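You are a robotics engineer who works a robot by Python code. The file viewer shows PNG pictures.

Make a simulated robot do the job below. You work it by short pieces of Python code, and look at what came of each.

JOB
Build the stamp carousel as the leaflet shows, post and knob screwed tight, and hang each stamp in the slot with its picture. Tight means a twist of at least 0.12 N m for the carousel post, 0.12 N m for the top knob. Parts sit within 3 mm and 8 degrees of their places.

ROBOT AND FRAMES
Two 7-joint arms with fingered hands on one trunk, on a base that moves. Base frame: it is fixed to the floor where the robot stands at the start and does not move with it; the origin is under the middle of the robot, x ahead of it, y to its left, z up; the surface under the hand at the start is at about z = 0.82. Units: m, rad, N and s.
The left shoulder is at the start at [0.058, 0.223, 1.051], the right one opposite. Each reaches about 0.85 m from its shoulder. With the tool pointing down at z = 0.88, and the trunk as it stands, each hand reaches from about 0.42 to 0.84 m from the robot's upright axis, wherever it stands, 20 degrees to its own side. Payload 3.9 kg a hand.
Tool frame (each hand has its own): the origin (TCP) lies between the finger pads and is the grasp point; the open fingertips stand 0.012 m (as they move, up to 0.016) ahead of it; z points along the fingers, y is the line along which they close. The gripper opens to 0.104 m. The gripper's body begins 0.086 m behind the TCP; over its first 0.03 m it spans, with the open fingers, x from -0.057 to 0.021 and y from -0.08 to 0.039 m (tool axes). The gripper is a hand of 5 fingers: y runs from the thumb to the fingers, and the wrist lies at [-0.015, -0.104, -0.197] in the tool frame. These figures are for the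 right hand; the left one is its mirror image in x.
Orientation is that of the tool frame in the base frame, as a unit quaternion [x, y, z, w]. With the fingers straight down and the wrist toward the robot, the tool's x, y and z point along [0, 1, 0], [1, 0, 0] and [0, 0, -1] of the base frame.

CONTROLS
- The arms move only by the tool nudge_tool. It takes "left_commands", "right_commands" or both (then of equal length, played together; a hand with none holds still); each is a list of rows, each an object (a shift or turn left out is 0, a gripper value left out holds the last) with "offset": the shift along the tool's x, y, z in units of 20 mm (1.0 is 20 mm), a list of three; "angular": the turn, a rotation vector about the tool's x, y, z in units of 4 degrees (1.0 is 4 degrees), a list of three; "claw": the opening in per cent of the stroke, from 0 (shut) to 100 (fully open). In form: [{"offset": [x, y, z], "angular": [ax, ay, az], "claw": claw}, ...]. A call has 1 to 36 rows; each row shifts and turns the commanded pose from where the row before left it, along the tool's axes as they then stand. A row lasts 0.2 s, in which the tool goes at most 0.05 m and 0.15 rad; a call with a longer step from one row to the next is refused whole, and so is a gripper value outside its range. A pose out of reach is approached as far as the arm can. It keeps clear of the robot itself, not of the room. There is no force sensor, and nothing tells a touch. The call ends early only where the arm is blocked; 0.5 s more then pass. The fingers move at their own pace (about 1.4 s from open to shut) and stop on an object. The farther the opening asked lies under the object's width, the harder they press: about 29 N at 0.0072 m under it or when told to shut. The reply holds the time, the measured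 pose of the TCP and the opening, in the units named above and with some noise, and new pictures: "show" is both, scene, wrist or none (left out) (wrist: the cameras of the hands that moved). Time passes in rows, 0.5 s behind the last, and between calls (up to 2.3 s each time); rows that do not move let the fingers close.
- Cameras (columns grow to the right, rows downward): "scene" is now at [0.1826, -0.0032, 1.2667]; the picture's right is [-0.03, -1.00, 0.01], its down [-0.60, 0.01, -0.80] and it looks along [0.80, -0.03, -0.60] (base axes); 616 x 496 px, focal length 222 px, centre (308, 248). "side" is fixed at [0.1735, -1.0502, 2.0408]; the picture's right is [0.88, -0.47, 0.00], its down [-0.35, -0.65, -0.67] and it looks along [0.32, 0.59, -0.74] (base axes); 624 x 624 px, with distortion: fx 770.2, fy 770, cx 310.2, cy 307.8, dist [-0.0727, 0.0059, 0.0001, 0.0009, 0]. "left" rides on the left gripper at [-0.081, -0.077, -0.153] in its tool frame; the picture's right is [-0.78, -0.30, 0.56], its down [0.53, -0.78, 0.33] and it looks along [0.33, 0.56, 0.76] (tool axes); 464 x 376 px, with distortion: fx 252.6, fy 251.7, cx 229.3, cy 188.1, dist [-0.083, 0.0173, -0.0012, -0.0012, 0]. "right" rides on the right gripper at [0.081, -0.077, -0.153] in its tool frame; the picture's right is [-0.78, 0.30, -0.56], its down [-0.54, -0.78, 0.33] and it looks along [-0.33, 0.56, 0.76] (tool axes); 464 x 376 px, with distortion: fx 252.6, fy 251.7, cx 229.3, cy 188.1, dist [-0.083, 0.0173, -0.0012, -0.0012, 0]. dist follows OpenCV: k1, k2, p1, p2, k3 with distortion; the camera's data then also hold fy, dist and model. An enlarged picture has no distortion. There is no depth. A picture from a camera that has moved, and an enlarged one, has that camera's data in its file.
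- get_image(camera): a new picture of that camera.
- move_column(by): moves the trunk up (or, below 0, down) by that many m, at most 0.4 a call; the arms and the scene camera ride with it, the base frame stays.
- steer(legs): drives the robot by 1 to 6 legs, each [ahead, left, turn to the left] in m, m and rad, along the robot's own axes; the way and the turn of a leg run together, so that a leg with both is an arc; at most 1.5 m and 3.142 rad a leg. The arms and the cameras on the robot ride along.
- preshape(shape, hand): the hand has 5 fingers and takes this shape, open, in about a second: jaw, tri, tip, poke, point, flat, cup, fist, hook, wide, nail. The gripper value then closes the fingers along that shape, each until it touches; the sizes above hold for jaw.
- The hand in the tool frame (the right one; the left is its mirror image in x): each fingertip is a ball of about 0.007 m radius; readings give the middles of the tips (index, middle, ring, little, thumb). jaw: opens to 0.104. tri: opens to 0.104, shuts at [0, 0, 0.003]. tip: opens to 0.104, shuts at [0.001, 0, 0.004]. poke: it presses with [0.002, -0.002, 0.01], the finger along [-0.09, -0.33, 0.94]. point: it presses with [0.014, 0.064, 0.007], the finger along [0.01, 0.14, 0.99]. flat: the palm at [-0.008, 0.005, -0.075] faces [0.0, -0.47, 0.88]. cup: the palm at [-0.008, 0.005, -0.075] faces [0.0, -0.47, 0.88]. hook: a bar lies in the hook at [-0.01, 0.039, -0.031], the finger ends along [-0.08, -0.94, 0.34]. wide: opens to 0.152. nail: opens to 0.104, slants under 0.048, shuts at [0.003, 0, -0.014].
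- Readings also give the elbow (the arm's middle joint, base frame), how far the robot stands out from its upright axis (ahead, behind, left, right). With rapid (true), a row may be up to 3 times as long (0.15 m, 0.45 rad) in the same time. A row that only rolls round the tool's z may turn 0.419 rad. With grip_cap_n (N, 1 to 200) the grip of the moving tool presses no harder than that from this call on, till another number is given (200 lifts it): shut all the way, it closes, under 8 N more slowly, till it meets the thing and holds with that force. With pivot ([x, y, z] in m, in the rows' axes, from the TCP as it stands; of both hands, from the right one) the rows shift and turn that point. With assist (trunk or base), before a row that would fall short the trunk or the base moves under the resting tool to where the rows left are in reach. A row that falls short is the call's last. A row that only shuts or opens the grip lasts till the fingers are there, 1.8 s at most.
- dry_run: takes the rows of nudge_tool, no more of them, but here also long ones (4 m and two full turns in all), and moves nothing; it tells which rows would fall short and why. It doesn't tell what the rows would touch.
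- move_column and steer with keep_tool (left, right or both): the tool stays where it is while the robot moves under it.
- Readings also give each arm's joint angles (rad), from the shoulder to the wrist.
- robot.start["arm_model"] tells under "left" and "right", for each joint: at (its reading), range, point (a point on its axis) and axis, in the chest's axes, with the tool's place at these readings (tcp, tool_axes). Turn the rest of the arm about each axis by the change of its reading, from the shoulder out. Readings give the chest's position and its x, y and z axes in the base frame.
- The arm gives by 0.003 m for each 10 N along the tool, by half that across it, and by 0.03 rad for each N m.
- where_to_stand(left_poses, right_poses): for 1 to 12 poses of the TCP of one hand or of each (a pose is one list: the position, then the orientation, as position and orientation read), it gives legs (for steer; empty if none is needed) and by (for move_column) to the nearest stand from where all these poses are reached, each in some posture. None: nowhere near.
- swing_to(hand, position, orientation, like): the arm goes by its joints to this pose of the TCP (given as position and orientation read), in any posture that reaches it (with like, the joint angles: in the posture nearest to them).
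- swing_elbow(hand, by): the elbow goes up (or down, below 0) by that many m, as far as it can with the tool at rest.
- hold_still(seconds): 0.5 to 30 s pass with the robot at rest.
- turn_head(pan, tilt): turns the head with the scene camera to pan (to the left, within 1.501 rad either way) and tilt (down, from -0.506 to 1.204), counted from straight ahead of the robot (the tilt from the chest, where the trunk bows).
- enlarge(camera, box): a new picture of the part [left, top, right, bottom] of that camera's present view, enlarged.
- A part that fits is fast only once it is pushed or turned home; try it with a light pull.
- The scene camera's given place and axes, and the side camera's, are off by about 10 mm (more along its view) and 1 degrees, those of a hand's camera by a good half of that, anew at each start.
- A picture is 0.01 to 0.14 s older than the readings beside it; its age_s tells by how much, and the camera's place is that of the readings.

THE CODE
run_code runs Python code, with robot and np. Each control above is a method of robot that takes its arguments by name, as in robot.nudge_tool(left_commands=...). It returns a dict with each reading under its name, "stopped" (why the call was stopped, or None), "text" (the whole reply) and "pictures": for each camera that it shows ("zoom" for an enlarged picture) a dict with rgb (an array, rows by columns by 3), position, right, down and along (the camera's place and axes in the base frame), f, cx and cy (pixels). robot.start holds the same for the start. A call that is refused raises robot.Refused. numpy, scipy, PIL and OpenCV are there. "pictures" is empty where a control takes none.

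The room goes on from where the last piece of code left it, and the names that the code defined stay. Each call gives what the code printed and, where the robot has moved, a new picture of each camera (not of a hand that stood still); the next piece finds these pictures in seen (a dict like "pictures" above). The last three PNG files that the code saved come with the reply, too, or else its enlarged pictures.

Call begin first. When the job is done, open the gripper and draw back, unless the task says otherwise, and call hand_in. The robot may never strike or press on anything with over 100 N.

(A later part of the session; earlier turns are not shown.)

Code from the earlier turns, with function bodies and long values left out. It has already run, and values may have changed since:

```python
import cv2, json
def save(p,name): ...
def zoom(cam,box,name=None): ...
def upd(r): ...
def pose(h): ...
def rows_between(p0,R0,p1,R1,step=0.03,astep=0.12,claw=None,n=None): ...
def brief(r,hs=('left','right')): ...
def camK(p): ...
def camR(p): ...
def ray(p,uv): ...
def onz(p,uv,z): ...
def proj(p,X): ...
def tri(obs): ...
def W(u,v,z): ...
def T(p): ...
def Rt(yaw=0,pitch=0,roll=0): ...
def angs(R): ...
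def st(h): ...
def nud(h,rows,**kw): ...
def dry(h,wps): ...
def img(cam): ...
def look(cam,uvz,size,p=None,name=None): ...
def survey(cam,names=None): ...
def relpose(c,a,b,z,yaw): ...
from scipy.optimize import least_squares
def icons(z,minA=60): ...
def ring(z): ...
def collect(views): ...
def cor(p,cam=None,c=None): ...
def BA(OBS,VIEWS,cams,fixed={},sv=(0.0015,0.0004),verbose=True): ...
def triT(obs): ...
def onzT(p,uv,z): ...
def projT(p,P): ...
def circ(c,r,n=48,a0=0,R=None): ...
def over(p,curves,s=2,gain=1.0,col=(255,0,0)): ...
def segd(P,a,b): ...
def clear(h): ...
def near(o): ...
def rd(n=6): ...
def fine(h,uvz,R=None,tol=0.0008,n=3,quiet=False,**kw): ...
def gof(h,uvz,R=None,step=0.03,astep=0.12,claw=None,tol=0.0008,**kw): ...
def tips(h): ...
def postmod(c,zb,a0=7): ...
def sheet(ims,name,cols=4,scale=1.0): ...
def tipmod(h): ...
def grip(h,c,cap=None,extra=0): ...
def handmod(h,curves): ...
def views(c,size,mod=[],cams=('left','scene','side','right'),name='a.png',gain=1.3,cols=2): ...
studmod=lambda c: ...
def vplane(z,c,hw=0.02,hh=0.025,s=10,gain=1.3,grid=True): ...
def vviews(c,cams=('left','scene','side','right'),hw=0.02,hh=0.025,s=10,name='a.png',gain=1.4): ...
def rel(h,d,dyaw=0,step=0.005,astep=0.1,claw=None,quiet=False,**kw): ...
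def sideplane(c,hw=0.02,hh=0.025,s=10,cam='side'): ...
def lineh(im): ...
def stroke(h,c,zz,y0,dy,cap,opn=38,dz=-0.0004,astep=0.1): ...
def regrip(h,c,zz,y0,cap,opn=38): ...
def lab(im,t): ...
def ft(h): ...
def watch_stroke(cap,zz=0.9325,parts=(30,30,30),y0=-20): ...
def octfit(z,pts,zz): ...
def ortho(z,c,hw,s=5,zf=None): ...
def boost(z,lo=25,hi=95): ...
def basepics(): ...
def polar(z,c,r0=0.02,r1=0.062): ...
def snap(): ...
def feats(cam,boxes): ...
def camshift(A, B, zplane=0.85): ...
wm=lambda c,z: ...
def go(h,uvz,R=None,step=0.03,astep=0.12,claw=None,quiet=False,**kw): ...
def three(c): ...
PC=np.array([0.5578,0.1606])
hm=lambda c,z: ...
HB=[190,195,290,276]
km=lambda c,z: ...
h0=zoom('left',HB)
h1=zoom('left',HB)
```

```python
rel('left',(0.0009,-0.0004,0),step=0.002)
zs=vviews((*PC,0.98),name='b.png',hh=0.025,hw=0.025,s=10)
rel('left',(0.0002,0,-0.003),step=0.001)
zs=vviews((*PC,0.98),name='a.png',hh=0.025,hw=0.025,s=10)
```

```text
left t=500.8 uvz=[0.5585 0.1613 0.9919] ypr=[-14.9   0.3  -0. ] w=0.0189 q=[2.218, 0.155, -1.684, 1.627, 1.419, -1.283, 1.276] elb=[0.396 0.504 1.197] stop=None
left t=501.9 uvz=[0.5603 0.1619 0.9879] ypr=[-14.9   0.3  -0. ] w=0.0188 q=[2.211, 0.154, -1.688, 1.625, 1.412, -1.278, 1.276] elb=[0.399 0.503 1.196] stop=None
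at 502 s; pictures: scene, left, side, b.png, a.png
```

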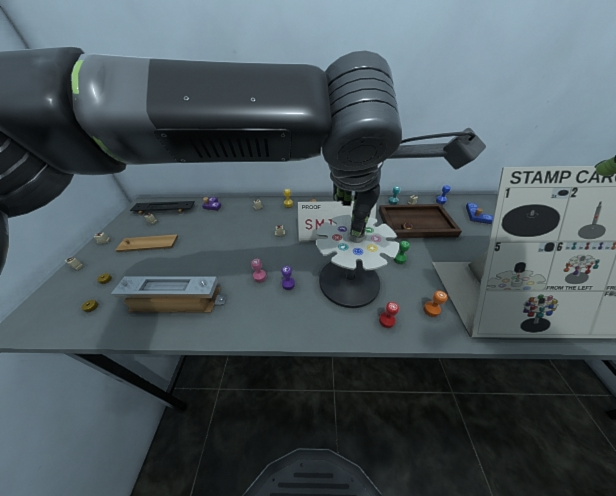

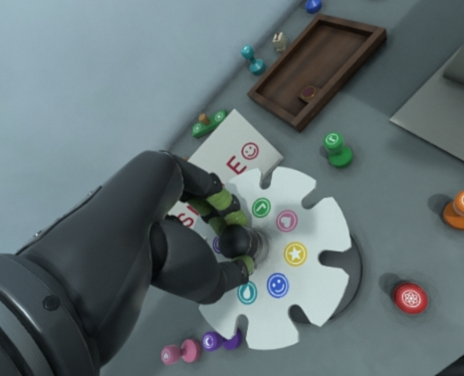

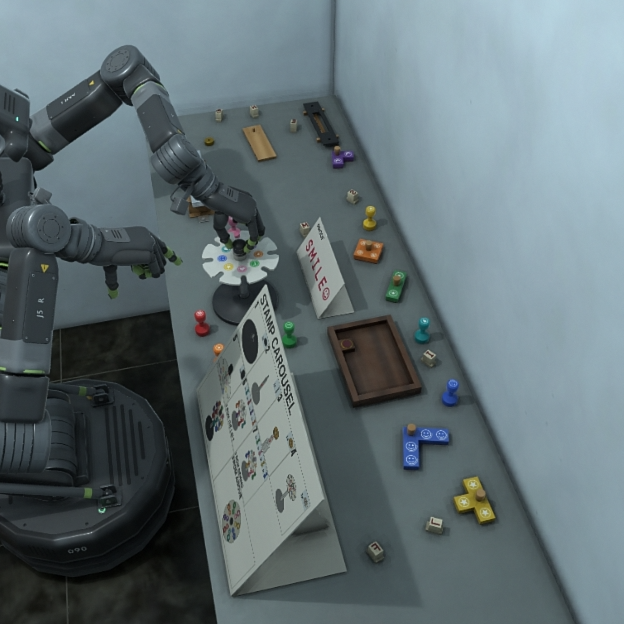

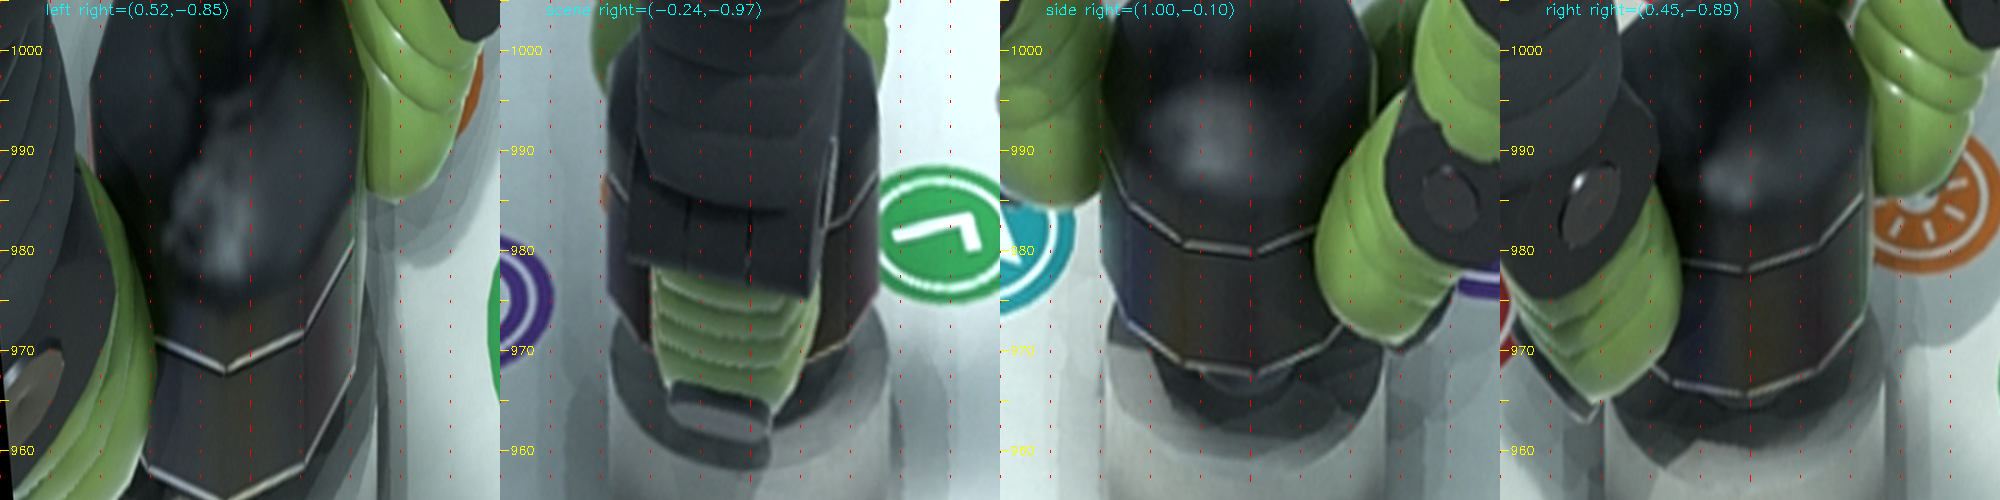

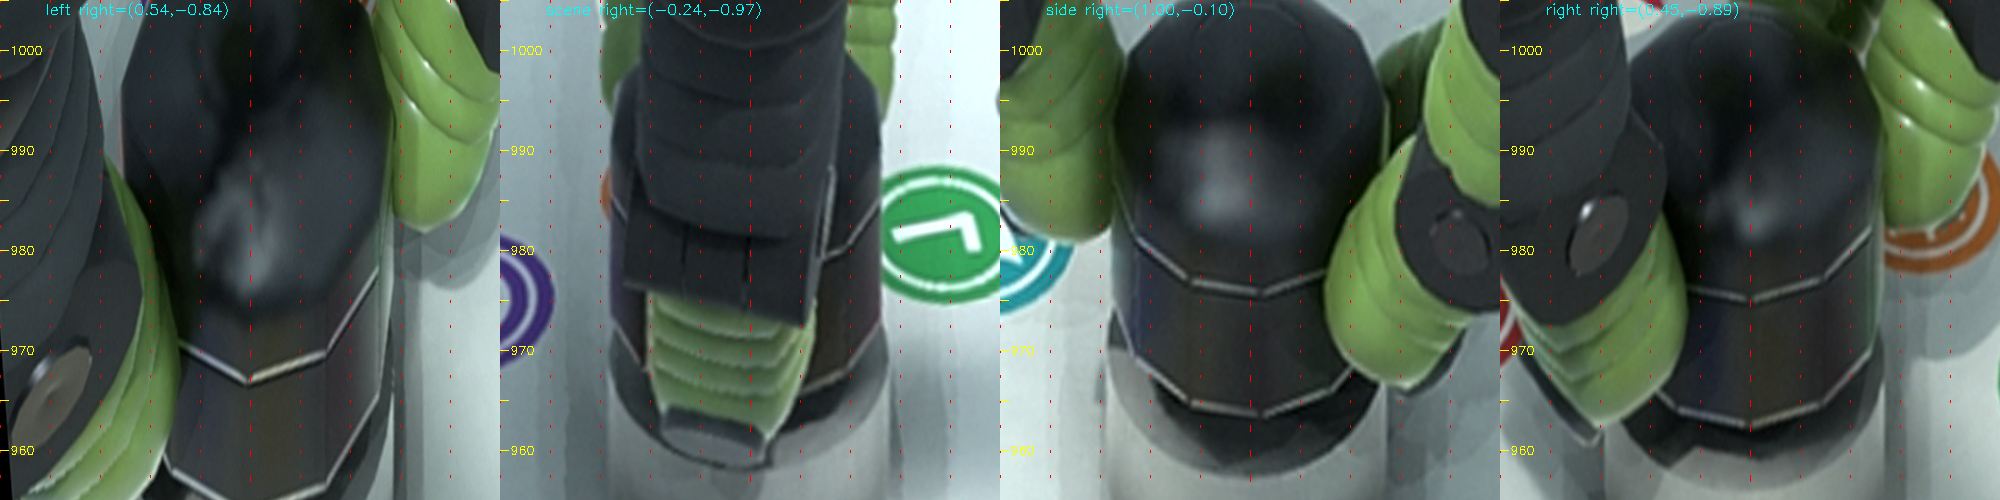

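```python
rel('left',(0,0,-0.003),step=0.001); print(ft('left'))
zs=vviews((*PC,0.975),name='a.png',hh=0.025,hw=0.025,s=10)
```

```text
left t=502.8 uvz=[0.5597 0.1605 0.9876] ypr=[-14.9   0.4   0. ] w=0.0192 q=[2.208, 0.152, -1.688, 1.625, 1.408, -1.276, 1.278] elb=[0.397 0.5   1.191] stop=None
[[-7.8, 14.1, 4.1], [8.8, 15.1, 3.7], [1.2, -20.4, 2.8]]
at 503 s; pictures: scene, side, a.png
```

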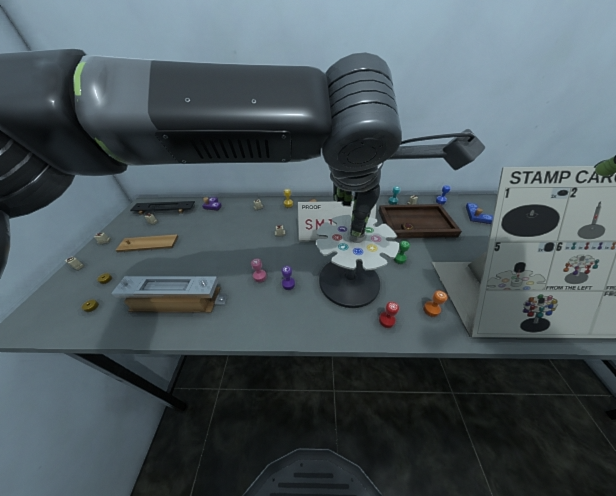

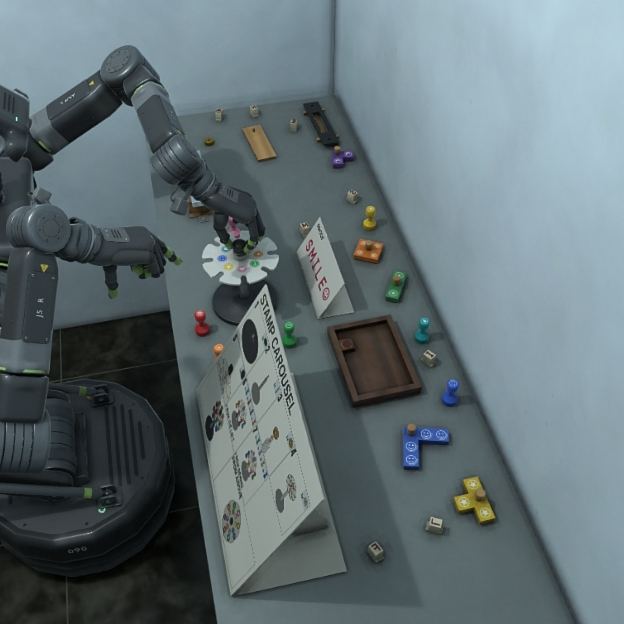

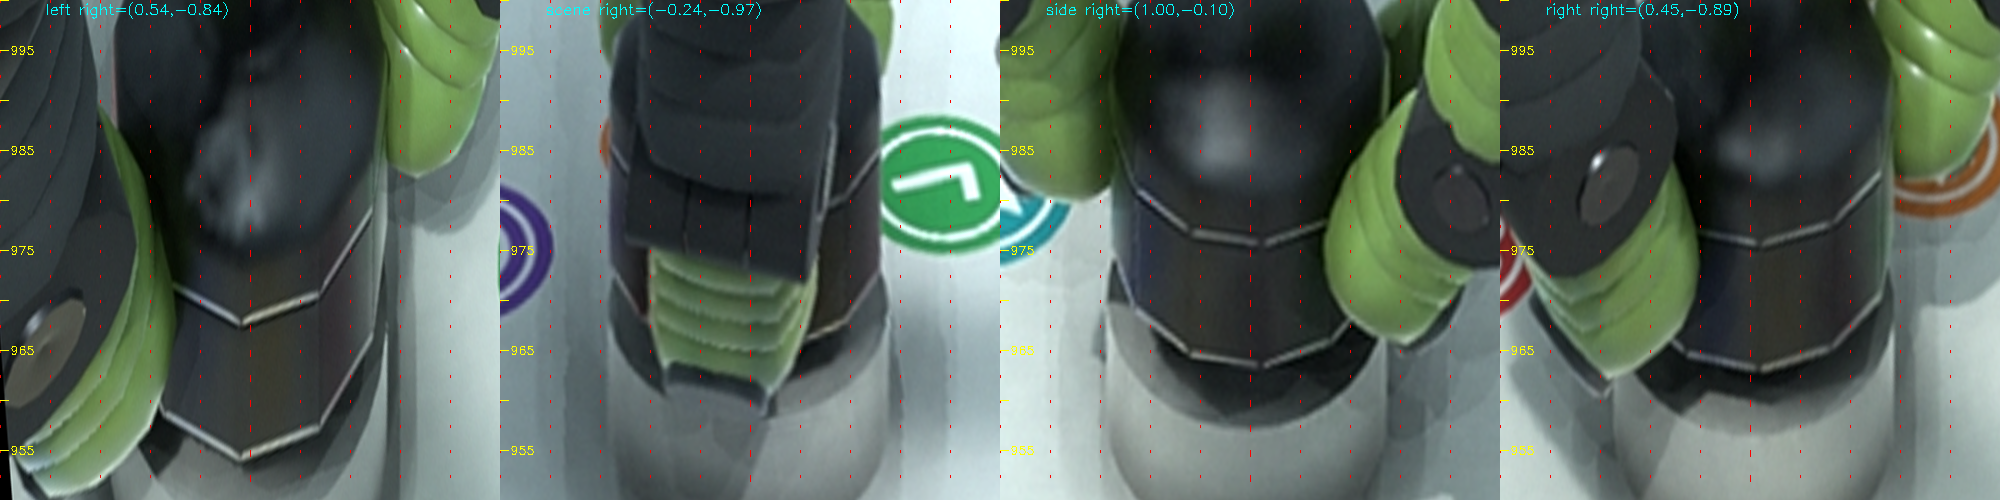

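```python
rel('left',(0,0,0.0008),step=0.001)
rel('left',(0,0,0),dyaw=-100,astep=0.1); print(ft('left'))
zs=vviews((*PC,0.975),name='a.png',hh=0.025,hw=0.025,s=10)
```

```text
left t=503.3 uvz=[0.5597 0.1605 0.9875] ypr=[-14.9   0.4   0. ] w=0.0192 q=[2.208, 0.152, -1.688, 1.625, 1.408, -1.276, 1.278] elb=[0.397 0.5   1.191] stop=None
left t=507.4 uvz=[0.5597 0.1595 0.9867] ypr=[-115.3    0.9   -0.1] w=0.0187 q=[1.848, 0.066, -1.279, 1.004, 2.075, -1.534, -0.993] elb=[0.43  0.474 1.091] stop=None
[[-7.7, 14.8, 4.3], [8.8, 15.1, 3.7], [-0.4, -19.0, 3.3]]
at 507 s; pictures: scene, left, side, a.png
```

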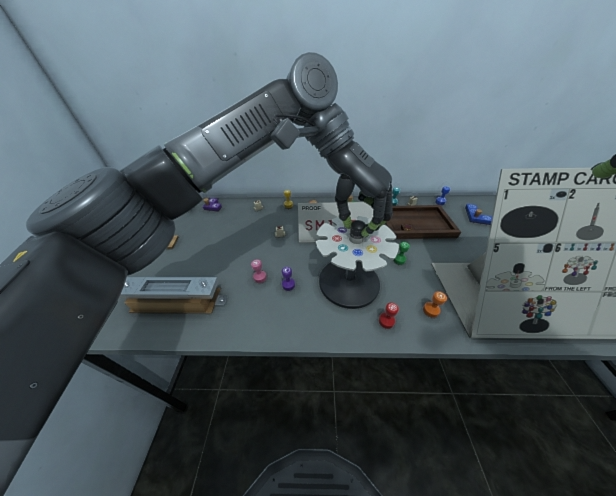

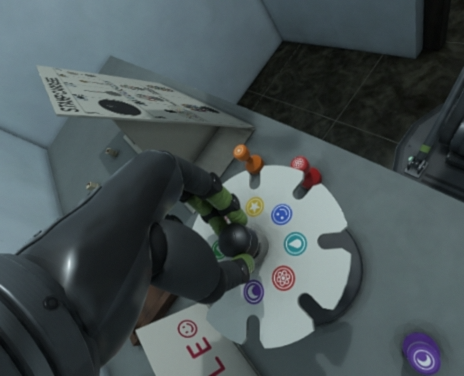

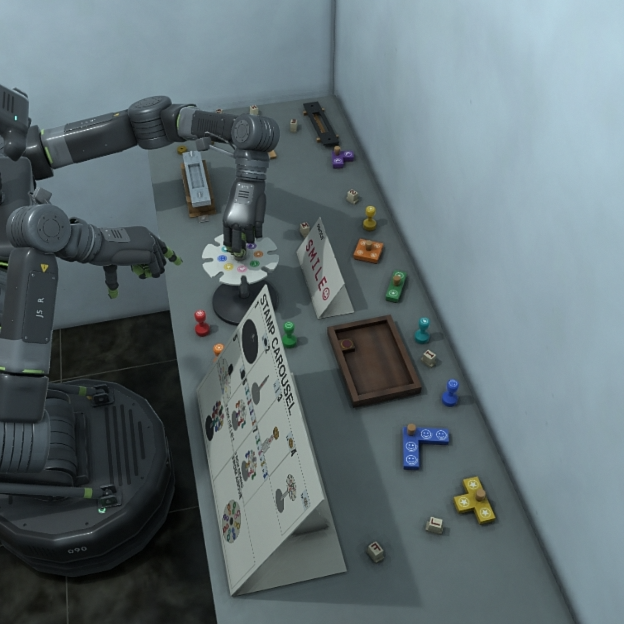

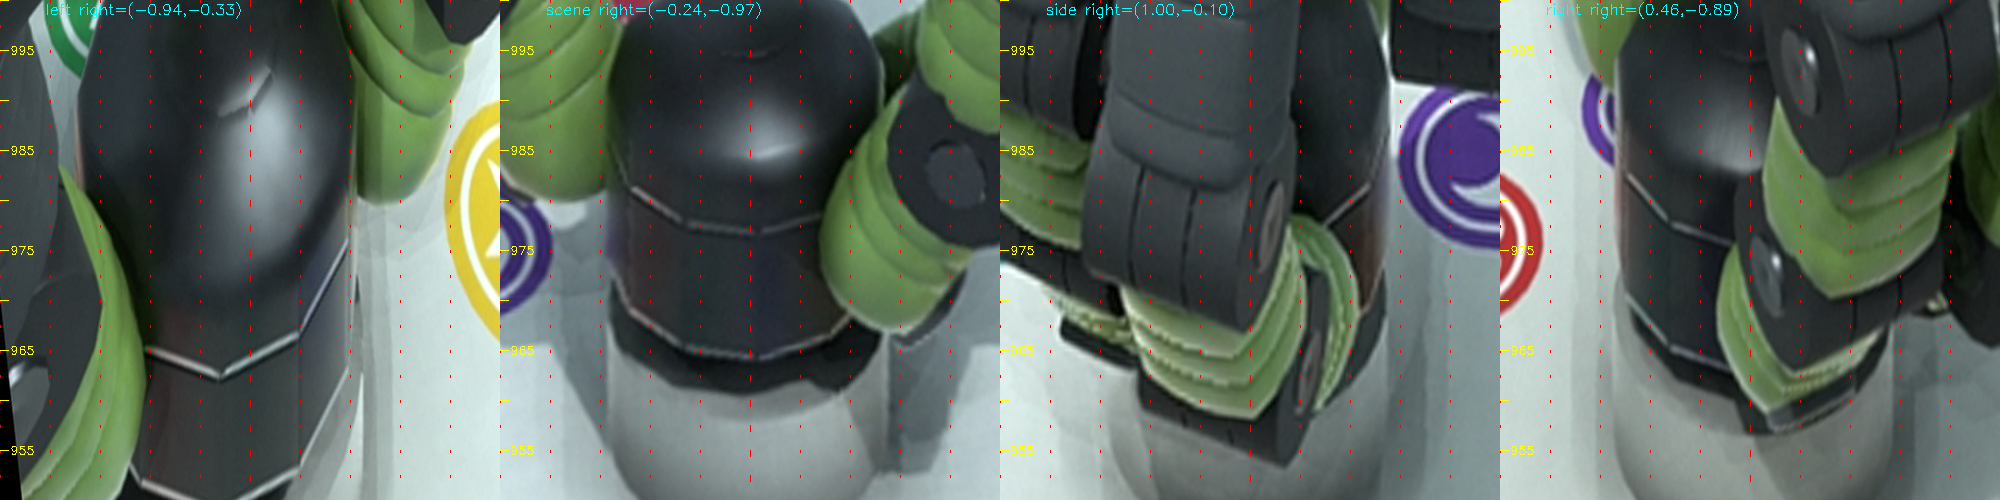

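```python
def kplane(): return sideplane((*PC,0.975),hw=0.02,hh=0.025)
def kh(im):
    g=cv2.GaussianBlur(im.mean(2).astype('float32'),(0,0),1.2); col=g[:,185:215].mean(1)
    rdg=col[215:335]-0.5*(col[207:327]+col[223:343]); k=int(np.clip(np.argmax(rdg),1,118))
    d=0.5*(rdg[k-1]-rdg[k+1])/(rdg[k-1]-2*rdg[k]+rdg[k+1])
    return 975+(250-(215+k+d))/10
KAX=np.array([0.5594,0.1606]); KH=[]; ims=[]
def kstroke(y0=-25,dy=-120,cap=12):
    zz=0.9878 if not KH else 0.9878-(975.8-KH[-1])/1000-0.0003
    r=regrip('left',KAX,zz,y0,cap,opn=42)
    if r['stopped']: return r
    im=kplane(); KH.append(kh(im)); ims.append(lab(im,'%.2f'%KH[-1]))
    r=rel('left',(0,0,-0.0004),dyaw=dy,astep=0.1,quiet=True); print('%.2f'%KH[-1],ft('left'),T(pose('left')[0]),angs(pose('left')[1]).round(1))
    return r
dry('left',[((*KAX,0.987),Rt(y)) for y in [-60,-10,-70,-130,-145]]);
for i in range(3):
    r=kstroke(-10,-120)
    if r['stopped']: break
sheet(ims,'a.png',5)
```

```text
every row is in reach
left fingertips at the last pose, as now bent (base frame): [[0.566, 0.008, 0.983], [0.572, -0.008, 0.983], [0.595, -0.017, 1.052], [0.6, -0.028, 1.057], [0.601, 0.012, 0.984]]
975.47 [[-9.0, 16.2, 2.4], [8.9, 14.8, 3.5], [-0.4, -20.7, 2.6]] [0.5597 0.1611 0.9883] [-130.1    0.3    0.6]
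975.11 [[-9.1, 14.6, 4.5], [9.4, 16.3, 3.2], [-1.1, -18.6, 3.6]] [0.5589 0.1617 0.986 ] [-130.1    0.6    0.2]
974.87 [[-9.0, 13.1, 4.1], [8.1, 16.2, 4.8], [-0.9, -20.3, 2.7]] [0.5586 0.1605 0.987 ] [-129.8    0.3    0.4]
at 548 s; pictures: scene, left, side, a.png
```

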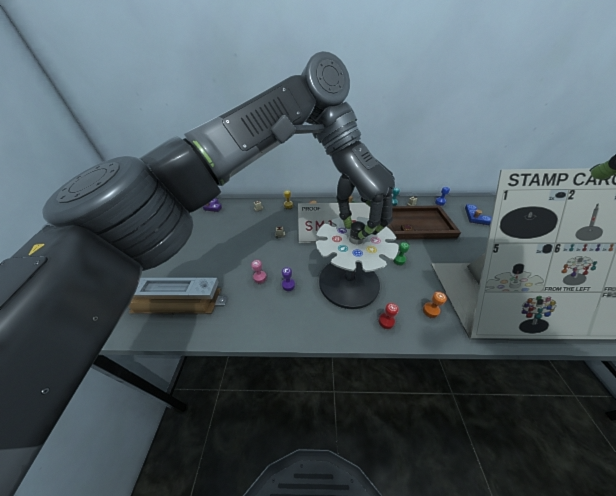

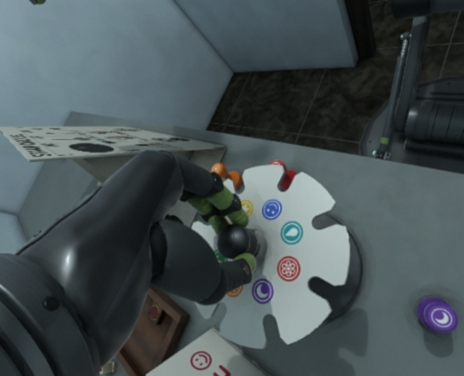

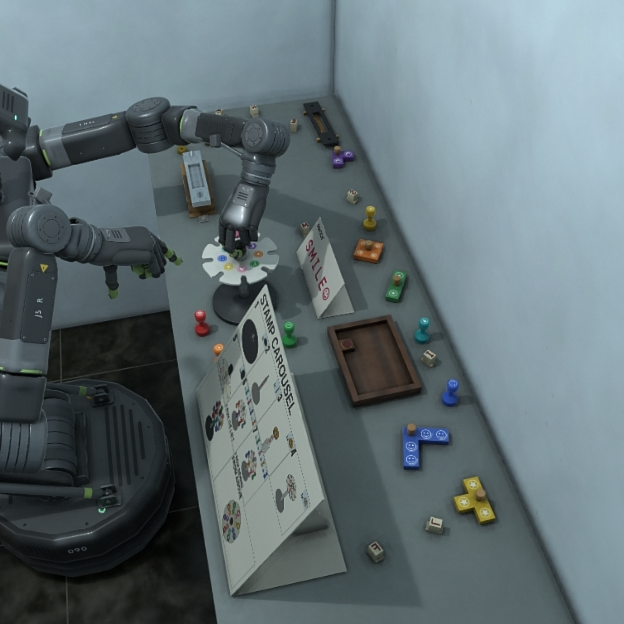

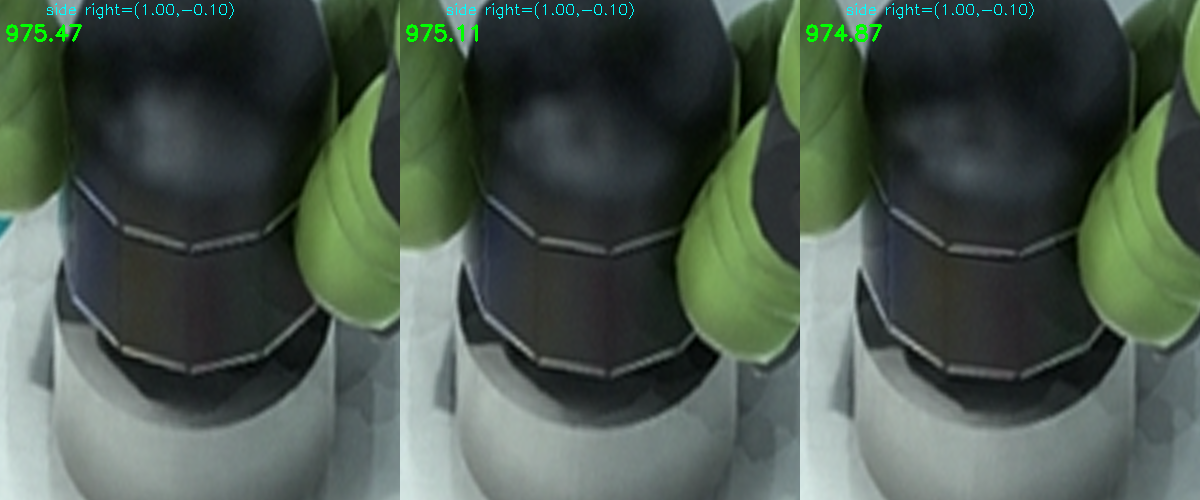

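```python
ims=[]
for i in range(8):
    r=kstroke(-12,-120)
    if r['stopped'] or KH[-1]<971.6 or KH[-3]-KH[-1]<0.25: break
sheet(ims,'a.png',4)
```

```text
974.43 [[-8.9, 16.1, 4.2], [7.9, 15.0, 4.1], [0.5, -19.4, 2.8]] [0.5594 0.1607 0.9854] [-131.6    0.4   -0. ]
974.09 [[-8.1, 15.9, 4.4], [8.4, 16.1, 4.2], [0.4, -19.5, 3.1]] [0.5594 0.1603 0.9856] [-131.9    0.8   -0.1]
973.51 [[-8.9, 14.6, 3.9], [8.4, 15.0, 4.1], [-0.3, -20.3, 2.5]] [0.5586 0.1599 0.9837] [-132.1    0.5   -0.2]
973.17 [[-9.4, 14.9, 4.0], [7.7, 15.0, 4.4], [0.0, -19.6, 3.1]] [0.5587 0.1592 0.9843] [-132.1    0.2    0.3]
972.82 [[-9.0, 14.7, 4.6], [7.8, 16.1, 4.2], [0.2, -19.8, 3.8]] [0.5583 0.1611 0.9853] [-131.9    0.1    0.5]
972.34 [[-8.5, 16.0, 4.1], [9.0, 14.4, 3.0], [-0.5, -18.7, 2.1]] [0.5595 0.1596 0.9837] [-132.    -0.     0.3]
971.87 [[-8.9, 15.5, 4.0], [7.2, 14.8, 3.3], [-0.1, -19.2, 1.1]] [0.5595 0.1609 0.9827] [-132.     0.3    0. ]
971.46 [[-10.3, 16.6, 3.7], [7.8, 16.7, 2.9], [0.1, -17.5, 2.7]] [0.5584 0.1605 0.9826] [-132.3    0.1    0.1]
at 657 s; pictures: scene, left, side, a.png
```

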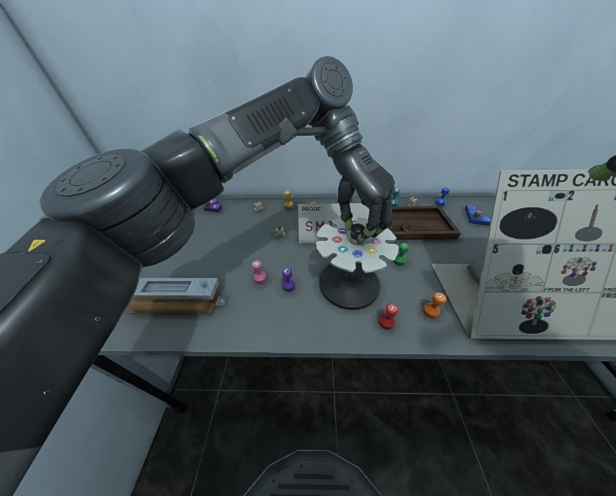

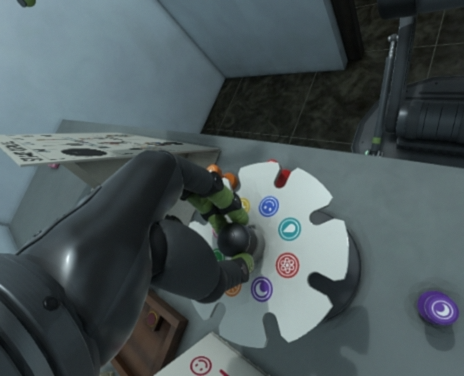

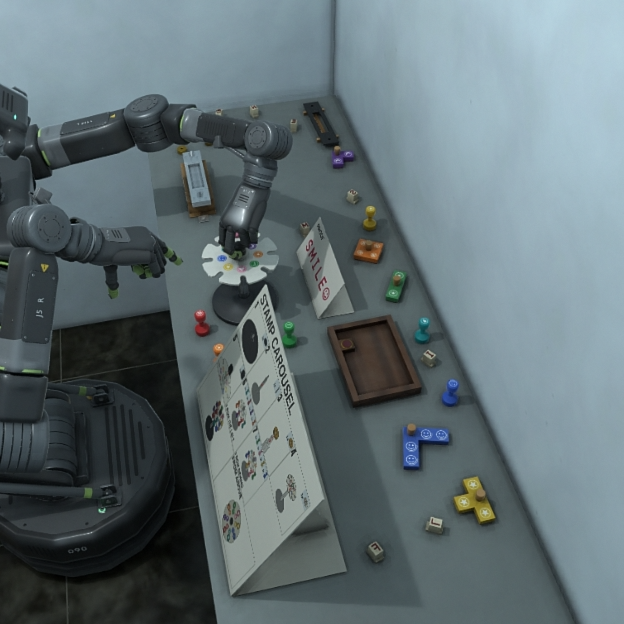

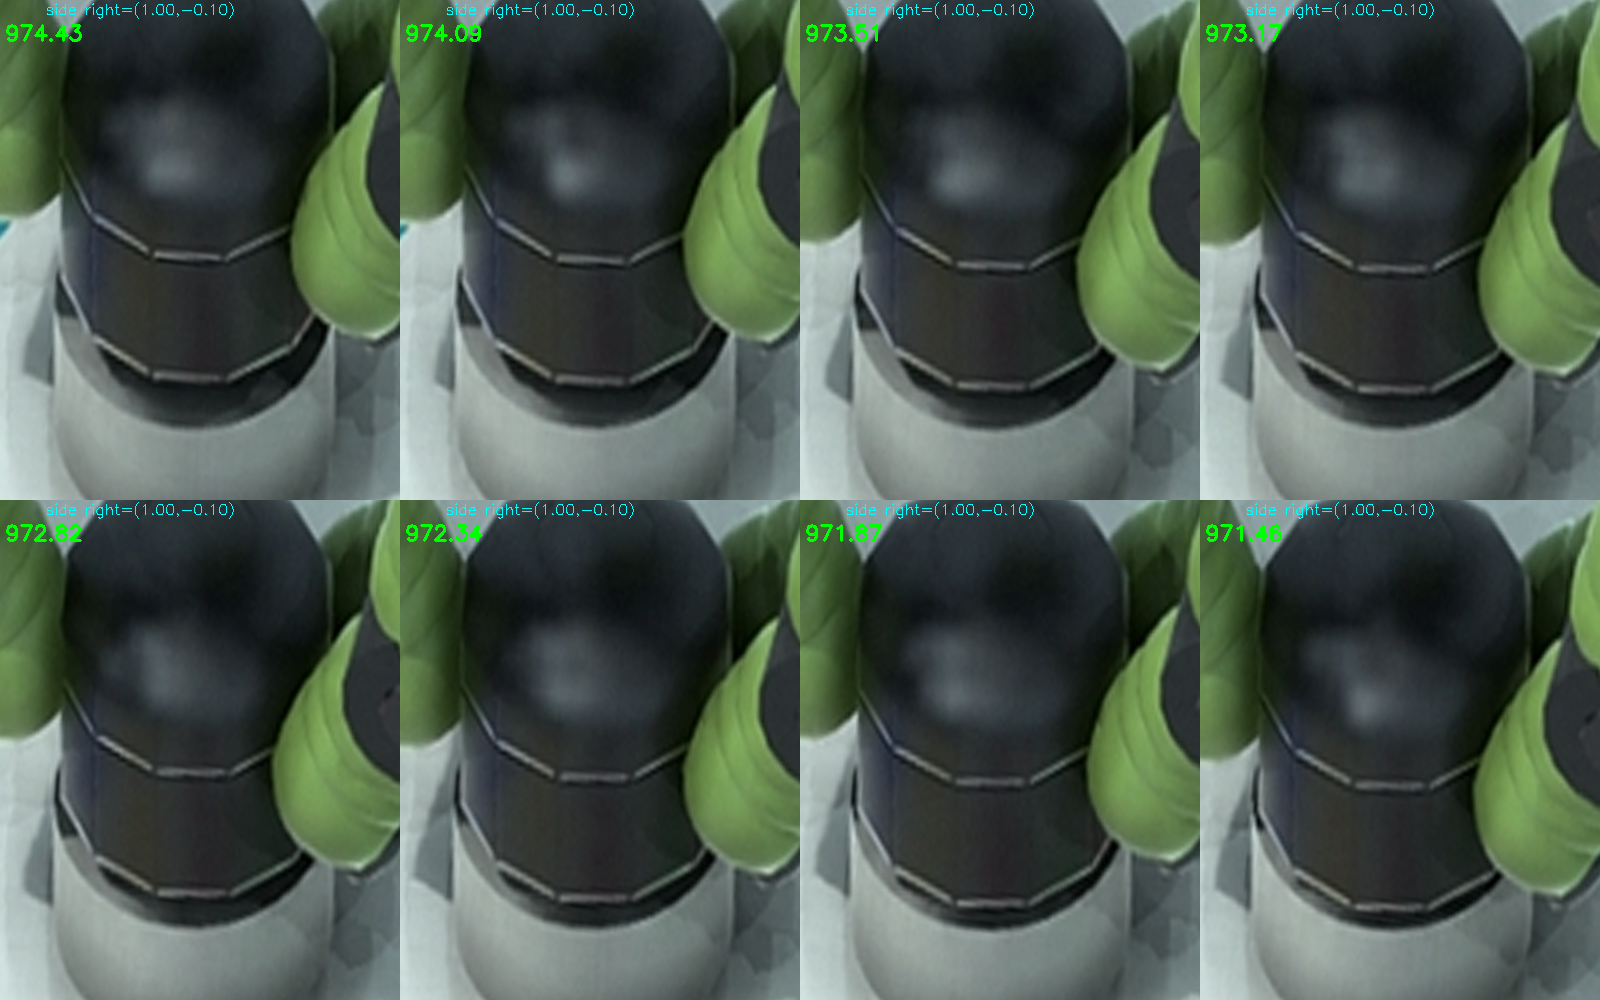

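```python
KB=[205,205,283,268]
def kimg(): return dict(zoom('left',KB),cam='left')
def ridge(z):
    g=np.asarray(z['rgb']).astype('float32').mean(2); return np.clip(cv2.GaussianBlur(g,(0,0),1.0)-cv2.GaussianBlur(g,(0,0),3.5),0,12)
def kshift(a,b,roi=(215,140,280,240)):
    A=ridge(a);B=ridge(b); x0,y0,x1,y1=roi; m=32
    r=cv2.matchTemplate(B[y0-m:y1+m,x0-m:x1+m],A[y0:y1,x0:x1],cv2.TM_CCOEFF_NORMED); _,mx,_,loc=cv2.minMaxLoc(r)
    return loc[0]-m,loc[1]-m,round(mx,2)
r=regrip('left',KAX,0.9828,-12,12,opn=42); im=kplane(); print(kh(im))
k0=kimg(); ks=[k0]
rel('left',(0,0,0),dyaw=-15,astep=0.08); ks.append(kimg())
print(kshift(k0,ks[-1]),ft('left'))
sheet([over(k,[],1,1.8) for k in ks]+[np.repeat((ridge(k0)*20).astype('uint8')[...,None],3,2),im],'a.png',4)
```

```text
971.0876
left t=666.7 uvz=[0.5578 0.1605 0.9823] ypr=[-26.8  -0.   -0.1] w=0.0196 q=[2.396, 0.147, -1.96, 1.642, 1.649, -0.909, 1.07] elb=[0.366 0.5   1.248] stop=None
(0, -2, 0.83) [[-8.6, 14.9, 3.6], [9.5, 15.6, 3.6], [0.1, -19.0, 3.3]]
at 667 s; pictures: scene, left, side, a.png
```

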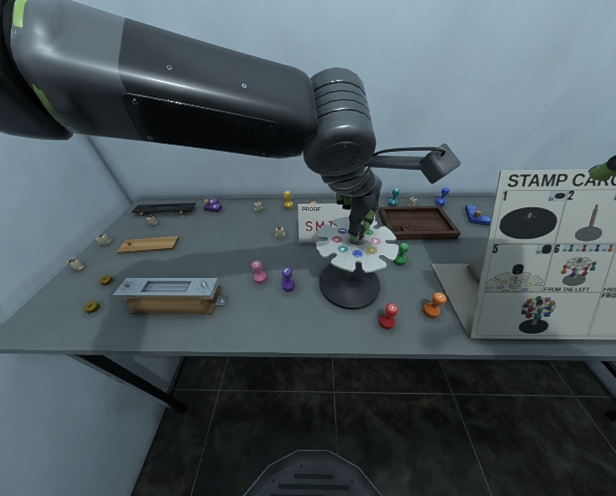

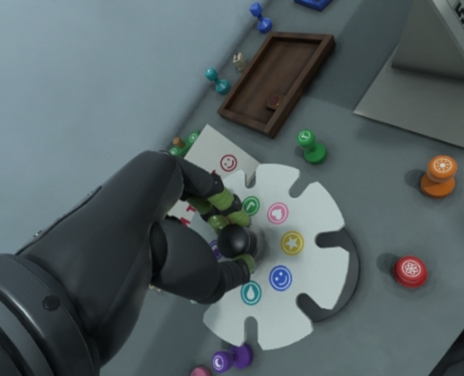

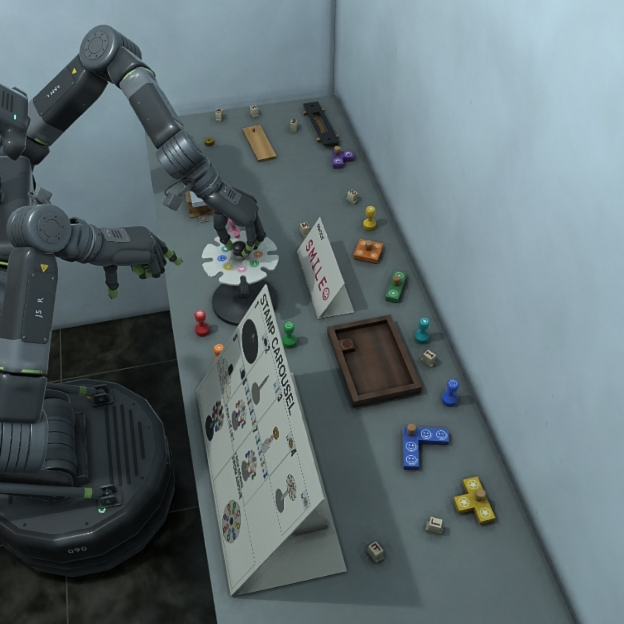

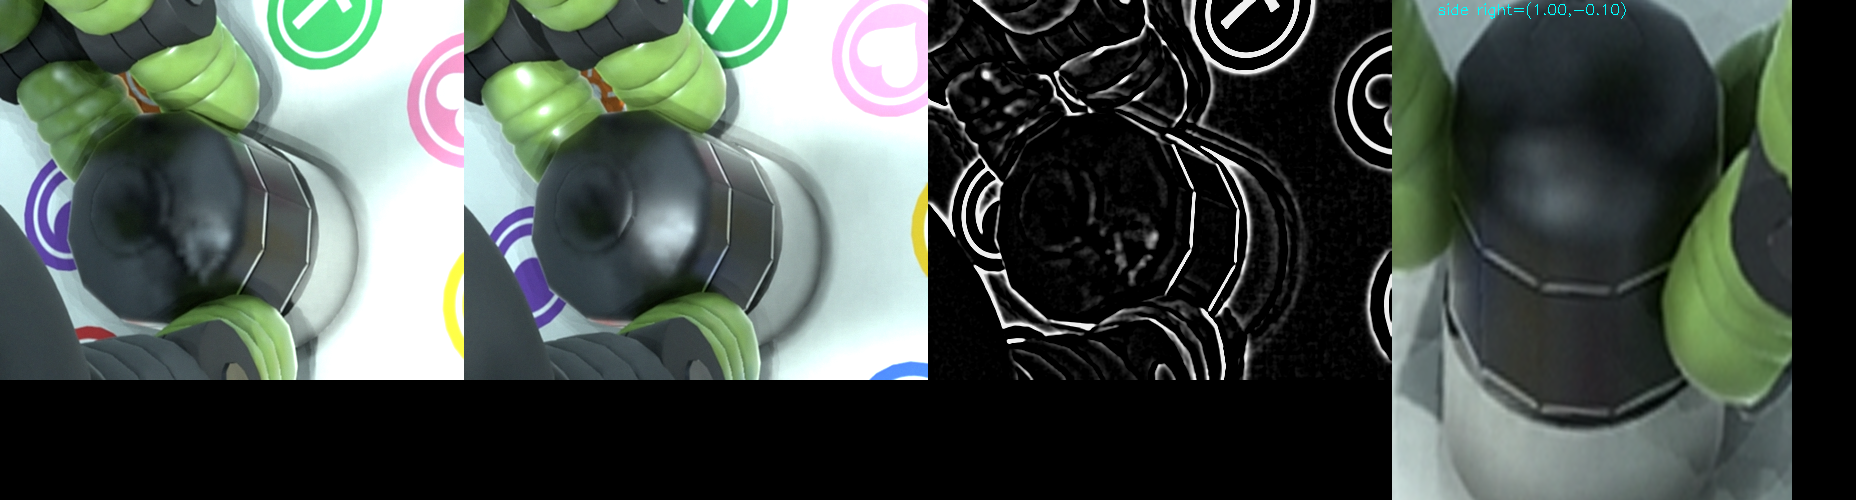

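```python
ROI=(240,165,282,282)
def run_until_lag(k0,ks,ymin=-128,d=12,lim=-9):
    while angs(pose('left')[1])[0]-d>ymin:
        r=rel('left',(0,0,0),dyaw=-d,astep=0.08,quiet=True); ks.append(kimg()); s=kshift(k0,ks[-1],ROI)
        print(round(angs(pose('left')[1])[0]),s,ft('left'))
        if r['stopped'] or s[1]<lim or abs(s[0])>12 or s[2]<0.5: return True
    return False
lag=run_until_lag(k0,ks)
if not lag:
    y=angs(pose('left')[1])[0]; y0=y+30*np.floor((-8-y)/30)
    regrip('left',KAX,0.9825,y0,12,opn=42); print('h',kh(kplane())); k0=kimg(); ks=[k0]
    lag=run_until_lag(k0,ks)
print(lag)
sheet([over(k,[],1,1.8) for k in [ks[0]]+ks[-3:]],'a.png',4)
```

```text
-39 (3, -3, 0.68) [[-8.6, 14.9, 3.6], [9.5, 15.6, 3.6], [-0.8, -20.1, 3.1]]
-51 (5, -2, 0.49) [[-8.6, 14.9, 3.6], [9.5, 15.6, 3.6], [-2.8, -20.0, 2.2]]
True
at 669 s; pictures: scene, left, side, a.png
```

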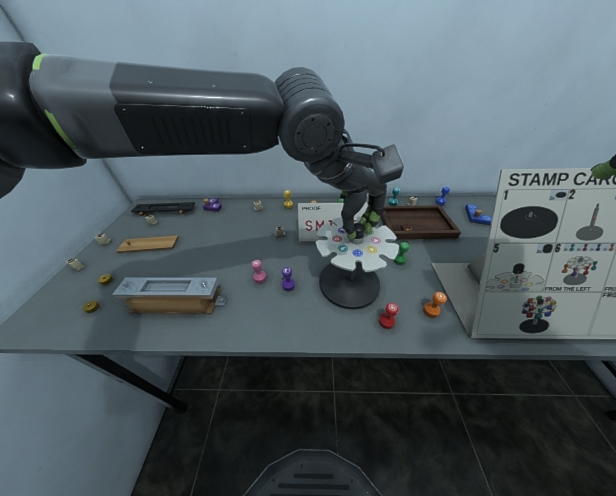

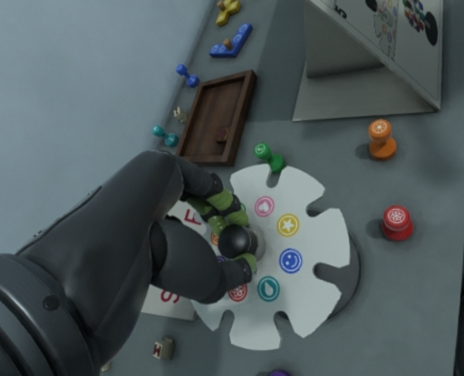

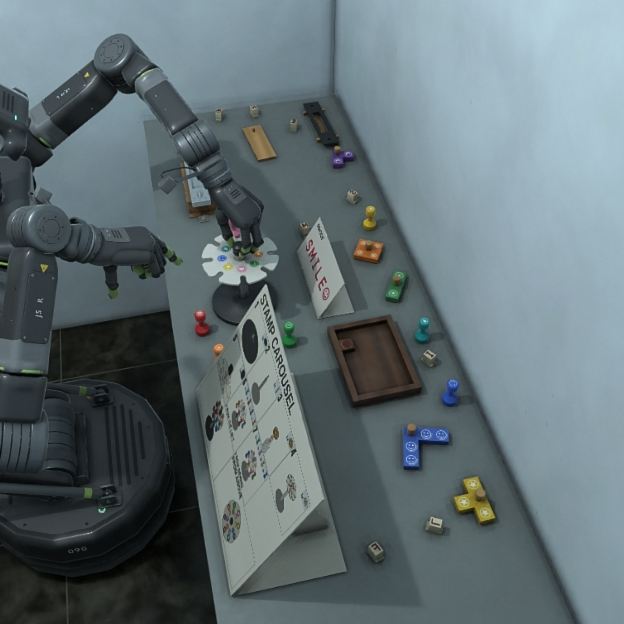

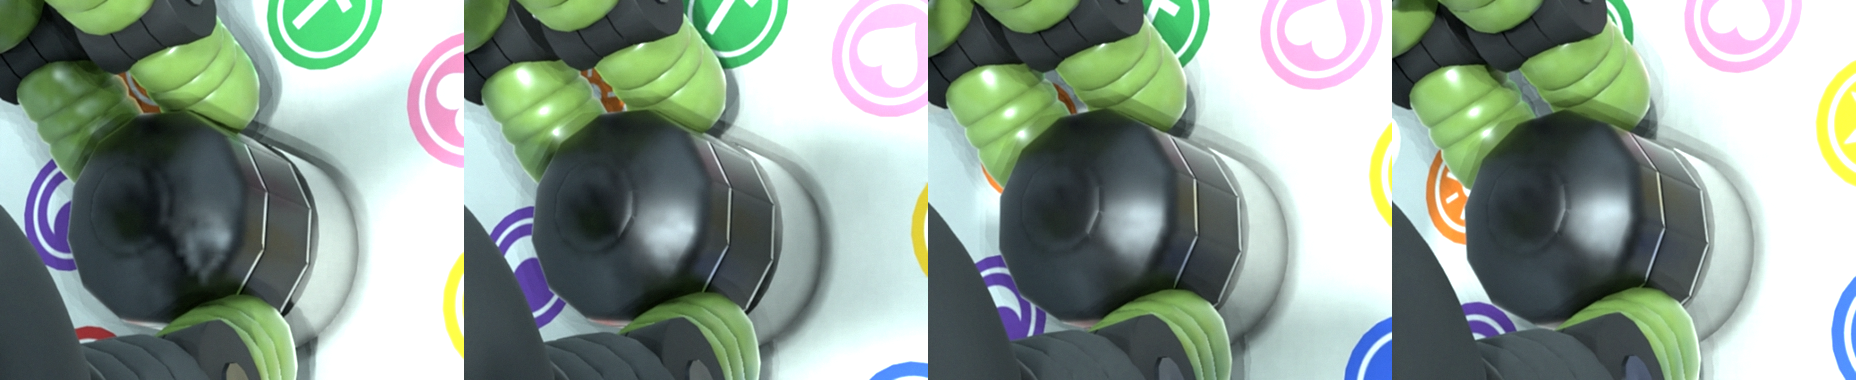

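```python
IA={'orange':0,'purple':45,'red':90,'teal':135,'blue':180,'yellow':225,'pink':270,'green':315}
DZ=0.9593
def discfit(cam='side',c=None,zz=None,verbose=True):
    c=PC if c is None else c; zz=DZ if zz is None else zz
    z=look(cam,(*c,zz),0.13); P=[];Q=[];nm=[]
    if z is None: return None
    for n,l in icons(z).items():
        for uv,A in l:
            p=onzT(z,uv,zz)[:2]; 
            if 0.030<np.linalg.norm(p-c)<0.044: P.append(p);Q.append(0.037*np.array([np.cos(np.radians(IA[n])),np.sin(np.radians(IA[n]))]));nm.append(n)
    if len(P)<2: return None
    P=np.array(P);Q=np.array(Q)
    def f(x):
        R=np.array([[np.cos(x[2]),-np.sin(x[2])],[np.sin(x[2]),np.cos(x[2])]]); return ((Q@R.T+x[:2]-P)/0.0003).ravel()
    a0=np.angle(np.sum(((P-c)@[1,1j])/(Q@[1,1j])))
    s=least_squares(f,[*c,a0],loss='cauchy'); e=np.abs(s.fun).reshape(-1,2).max(1)
    if verbose: print(cam,'disc',s.x[:2],'orange at %.2f'%np.degrees(s.x[2]),'n',(e<2).sum(),'/',len(e))
    return s.x[:2],np.degrees(s.x[2]),(e<2).sum()
discfit('side');discfit('scene');discfit('right');discfit('left')
ks=[kimg()]
grip('left',0,20,2); ks.append(kimg())
for i in range(2):
    rel('left',(0,0,0),dyaw=-6,astep=0.04); ks.append(kimg()); print(ft('left')); discfit('side')
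sheet([over(k,[],1,1.8) for k in ks],'a.png',4)
```

```text
side disc [0.557  0.1598] orange at -4.18 n 5 / 5
scene disc [0.5559 0.161 ] orange at -3.99 n 5 / 5
right disc [0.5563 0.1608] orange at -4.27 n 5 / 5
left disc [0.5568 0.1606] orange at -4.15 n 4 / 4
grip left 0.0178 [[-0.0092, 0.0145, 0.0045], [0.0095, 0.0156, 0.0036], [-0.0015, -0.0199, 0.003]]
left t=670.6 uvz=[0.5585 0.1587 0.9819] ypr=[-56.5   0.2  -0.4] w=0.0172 q=[2.208, 0.262, -1.785, 1.562, 1.841, -0.869, 0.316] elb=[0.393 0.536 1.196] stop=None
[[-9.2, 14.5, 4.5], [9.3, 15.6, 4.6], [-1.5, -19.9, 3.0]]
side disc [0.5571 0.1598] orange at -4.30 n 5 / 5
left t=671.6 uvz=[0.5589 0.1591 0.982 ] ypr=[-62.8  -0.4  -0.4] w=0.0169 q=[2.157, 0.264, -1.733, 1.517, 1.897, -0.911, 0.143] elb=[0.401 0.535 1.179] stop=None
[[-9.2, 14.5, 4.5], [9.3, 15.3, 3.2], [-0.9, -19.1, 2.3]]
side disc [0.5574 0.1605] orange at -4.81 n 5 / 5
at 672 s; pictures: scene, left, side, a.png
```

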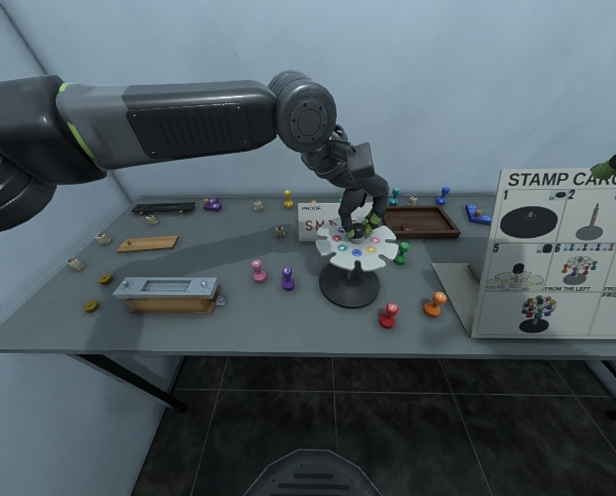

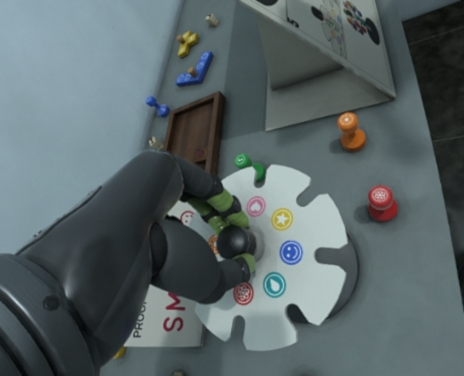

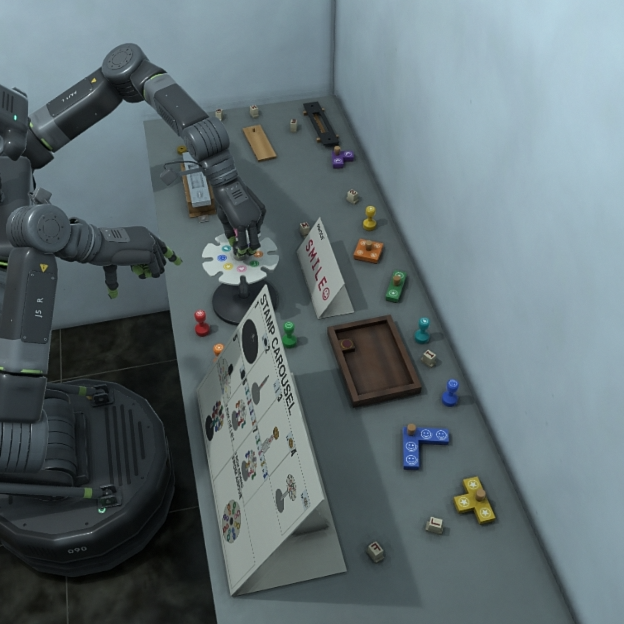

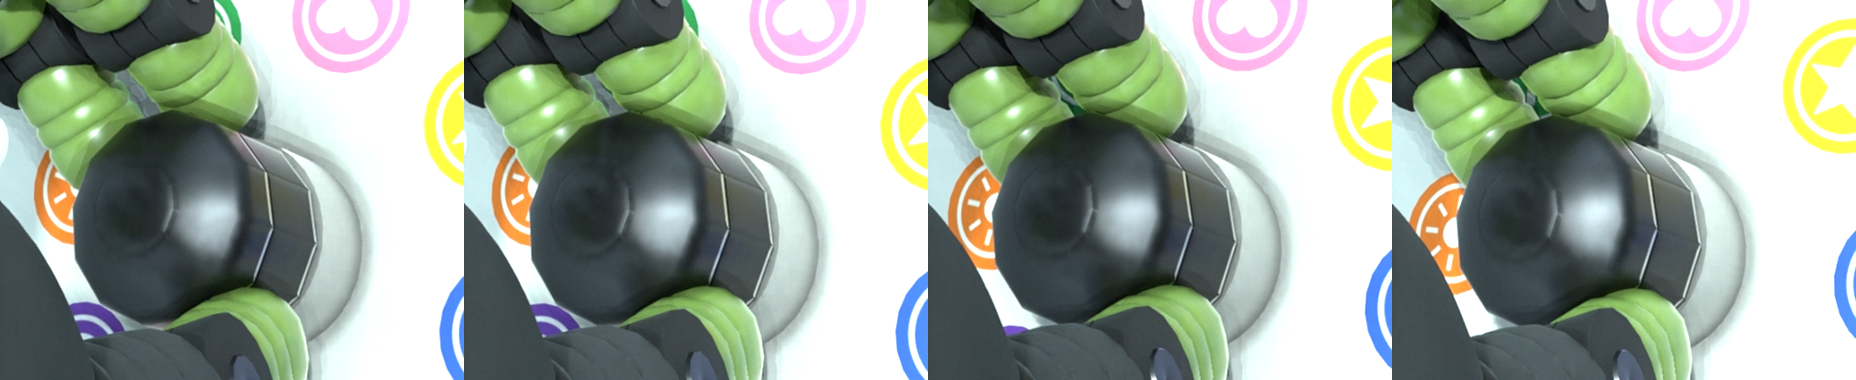

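```python
def foot(): return sideplane((*PC,0.86),hw=0.02,hh=0.019)
ks=[kimg()];fs=[foot()]
for i in range(3):
    rel('left',(0,0,0),dyaw=-6,astep=0.04); ks.append(kimg()); fs.append(foot()); print(ft('left')); discfit('side')
sheet([over(k,[],1,1.8) for k in ks]+fs,'a.png',4)
```

```text
left t=672.6 uvz=[0.5601 0.1609 0.9818] ypr=[-68.3   0.1  -0.3] w=0.0166 q=[2.129, 0.267, -1.71, 1.485, 1.963, -0.925, -0.012] elb=[0.406 0.535 1.171] stop=None
[[-8.3, 13.5, 4.4], [8.5, 16.5, 3.8], [0.6, -18.9, 2.6]]
side disc [0.5589 0.1614] orange at -7.04 n 6 / 6
left t=673.6 uvz=[0.5606 0.161  0.9815] ypr=[-74.6   0.1  -0.1] w=0.0164 q=[2.086, 0.262, -1.66, 1.443, 2.004, -0.976, -0.166] elb=[0.407 0.538 1.159] stop=None
[[-8.2, 13.6, 3.3], [10.0, 14.3, 5.0], [0.6, -18.9, 2.6]]
side disc [0.5588 0.1613] orange at -7.02 n 6 / 6
left t=674.5 uvz=[0.5596 0.1608 0.9818] ypr=[-80.4  -0.    0. ] w=0.0168 q=[2.046, 0.251, -1.614, 1.393, 2.042, -1.031, -0.307] elb=[0.41  0.534 1.149] stop=None
[[-8.8, 14.4, 3.9], [9.2, 14.2, 2.3], [-0.1, -18.9, 2.5]]
side disc [0.5588 0.1613] orange at -7.06 n 6 / 6
at 674 s; pictures: scene, left, side, a.png
```

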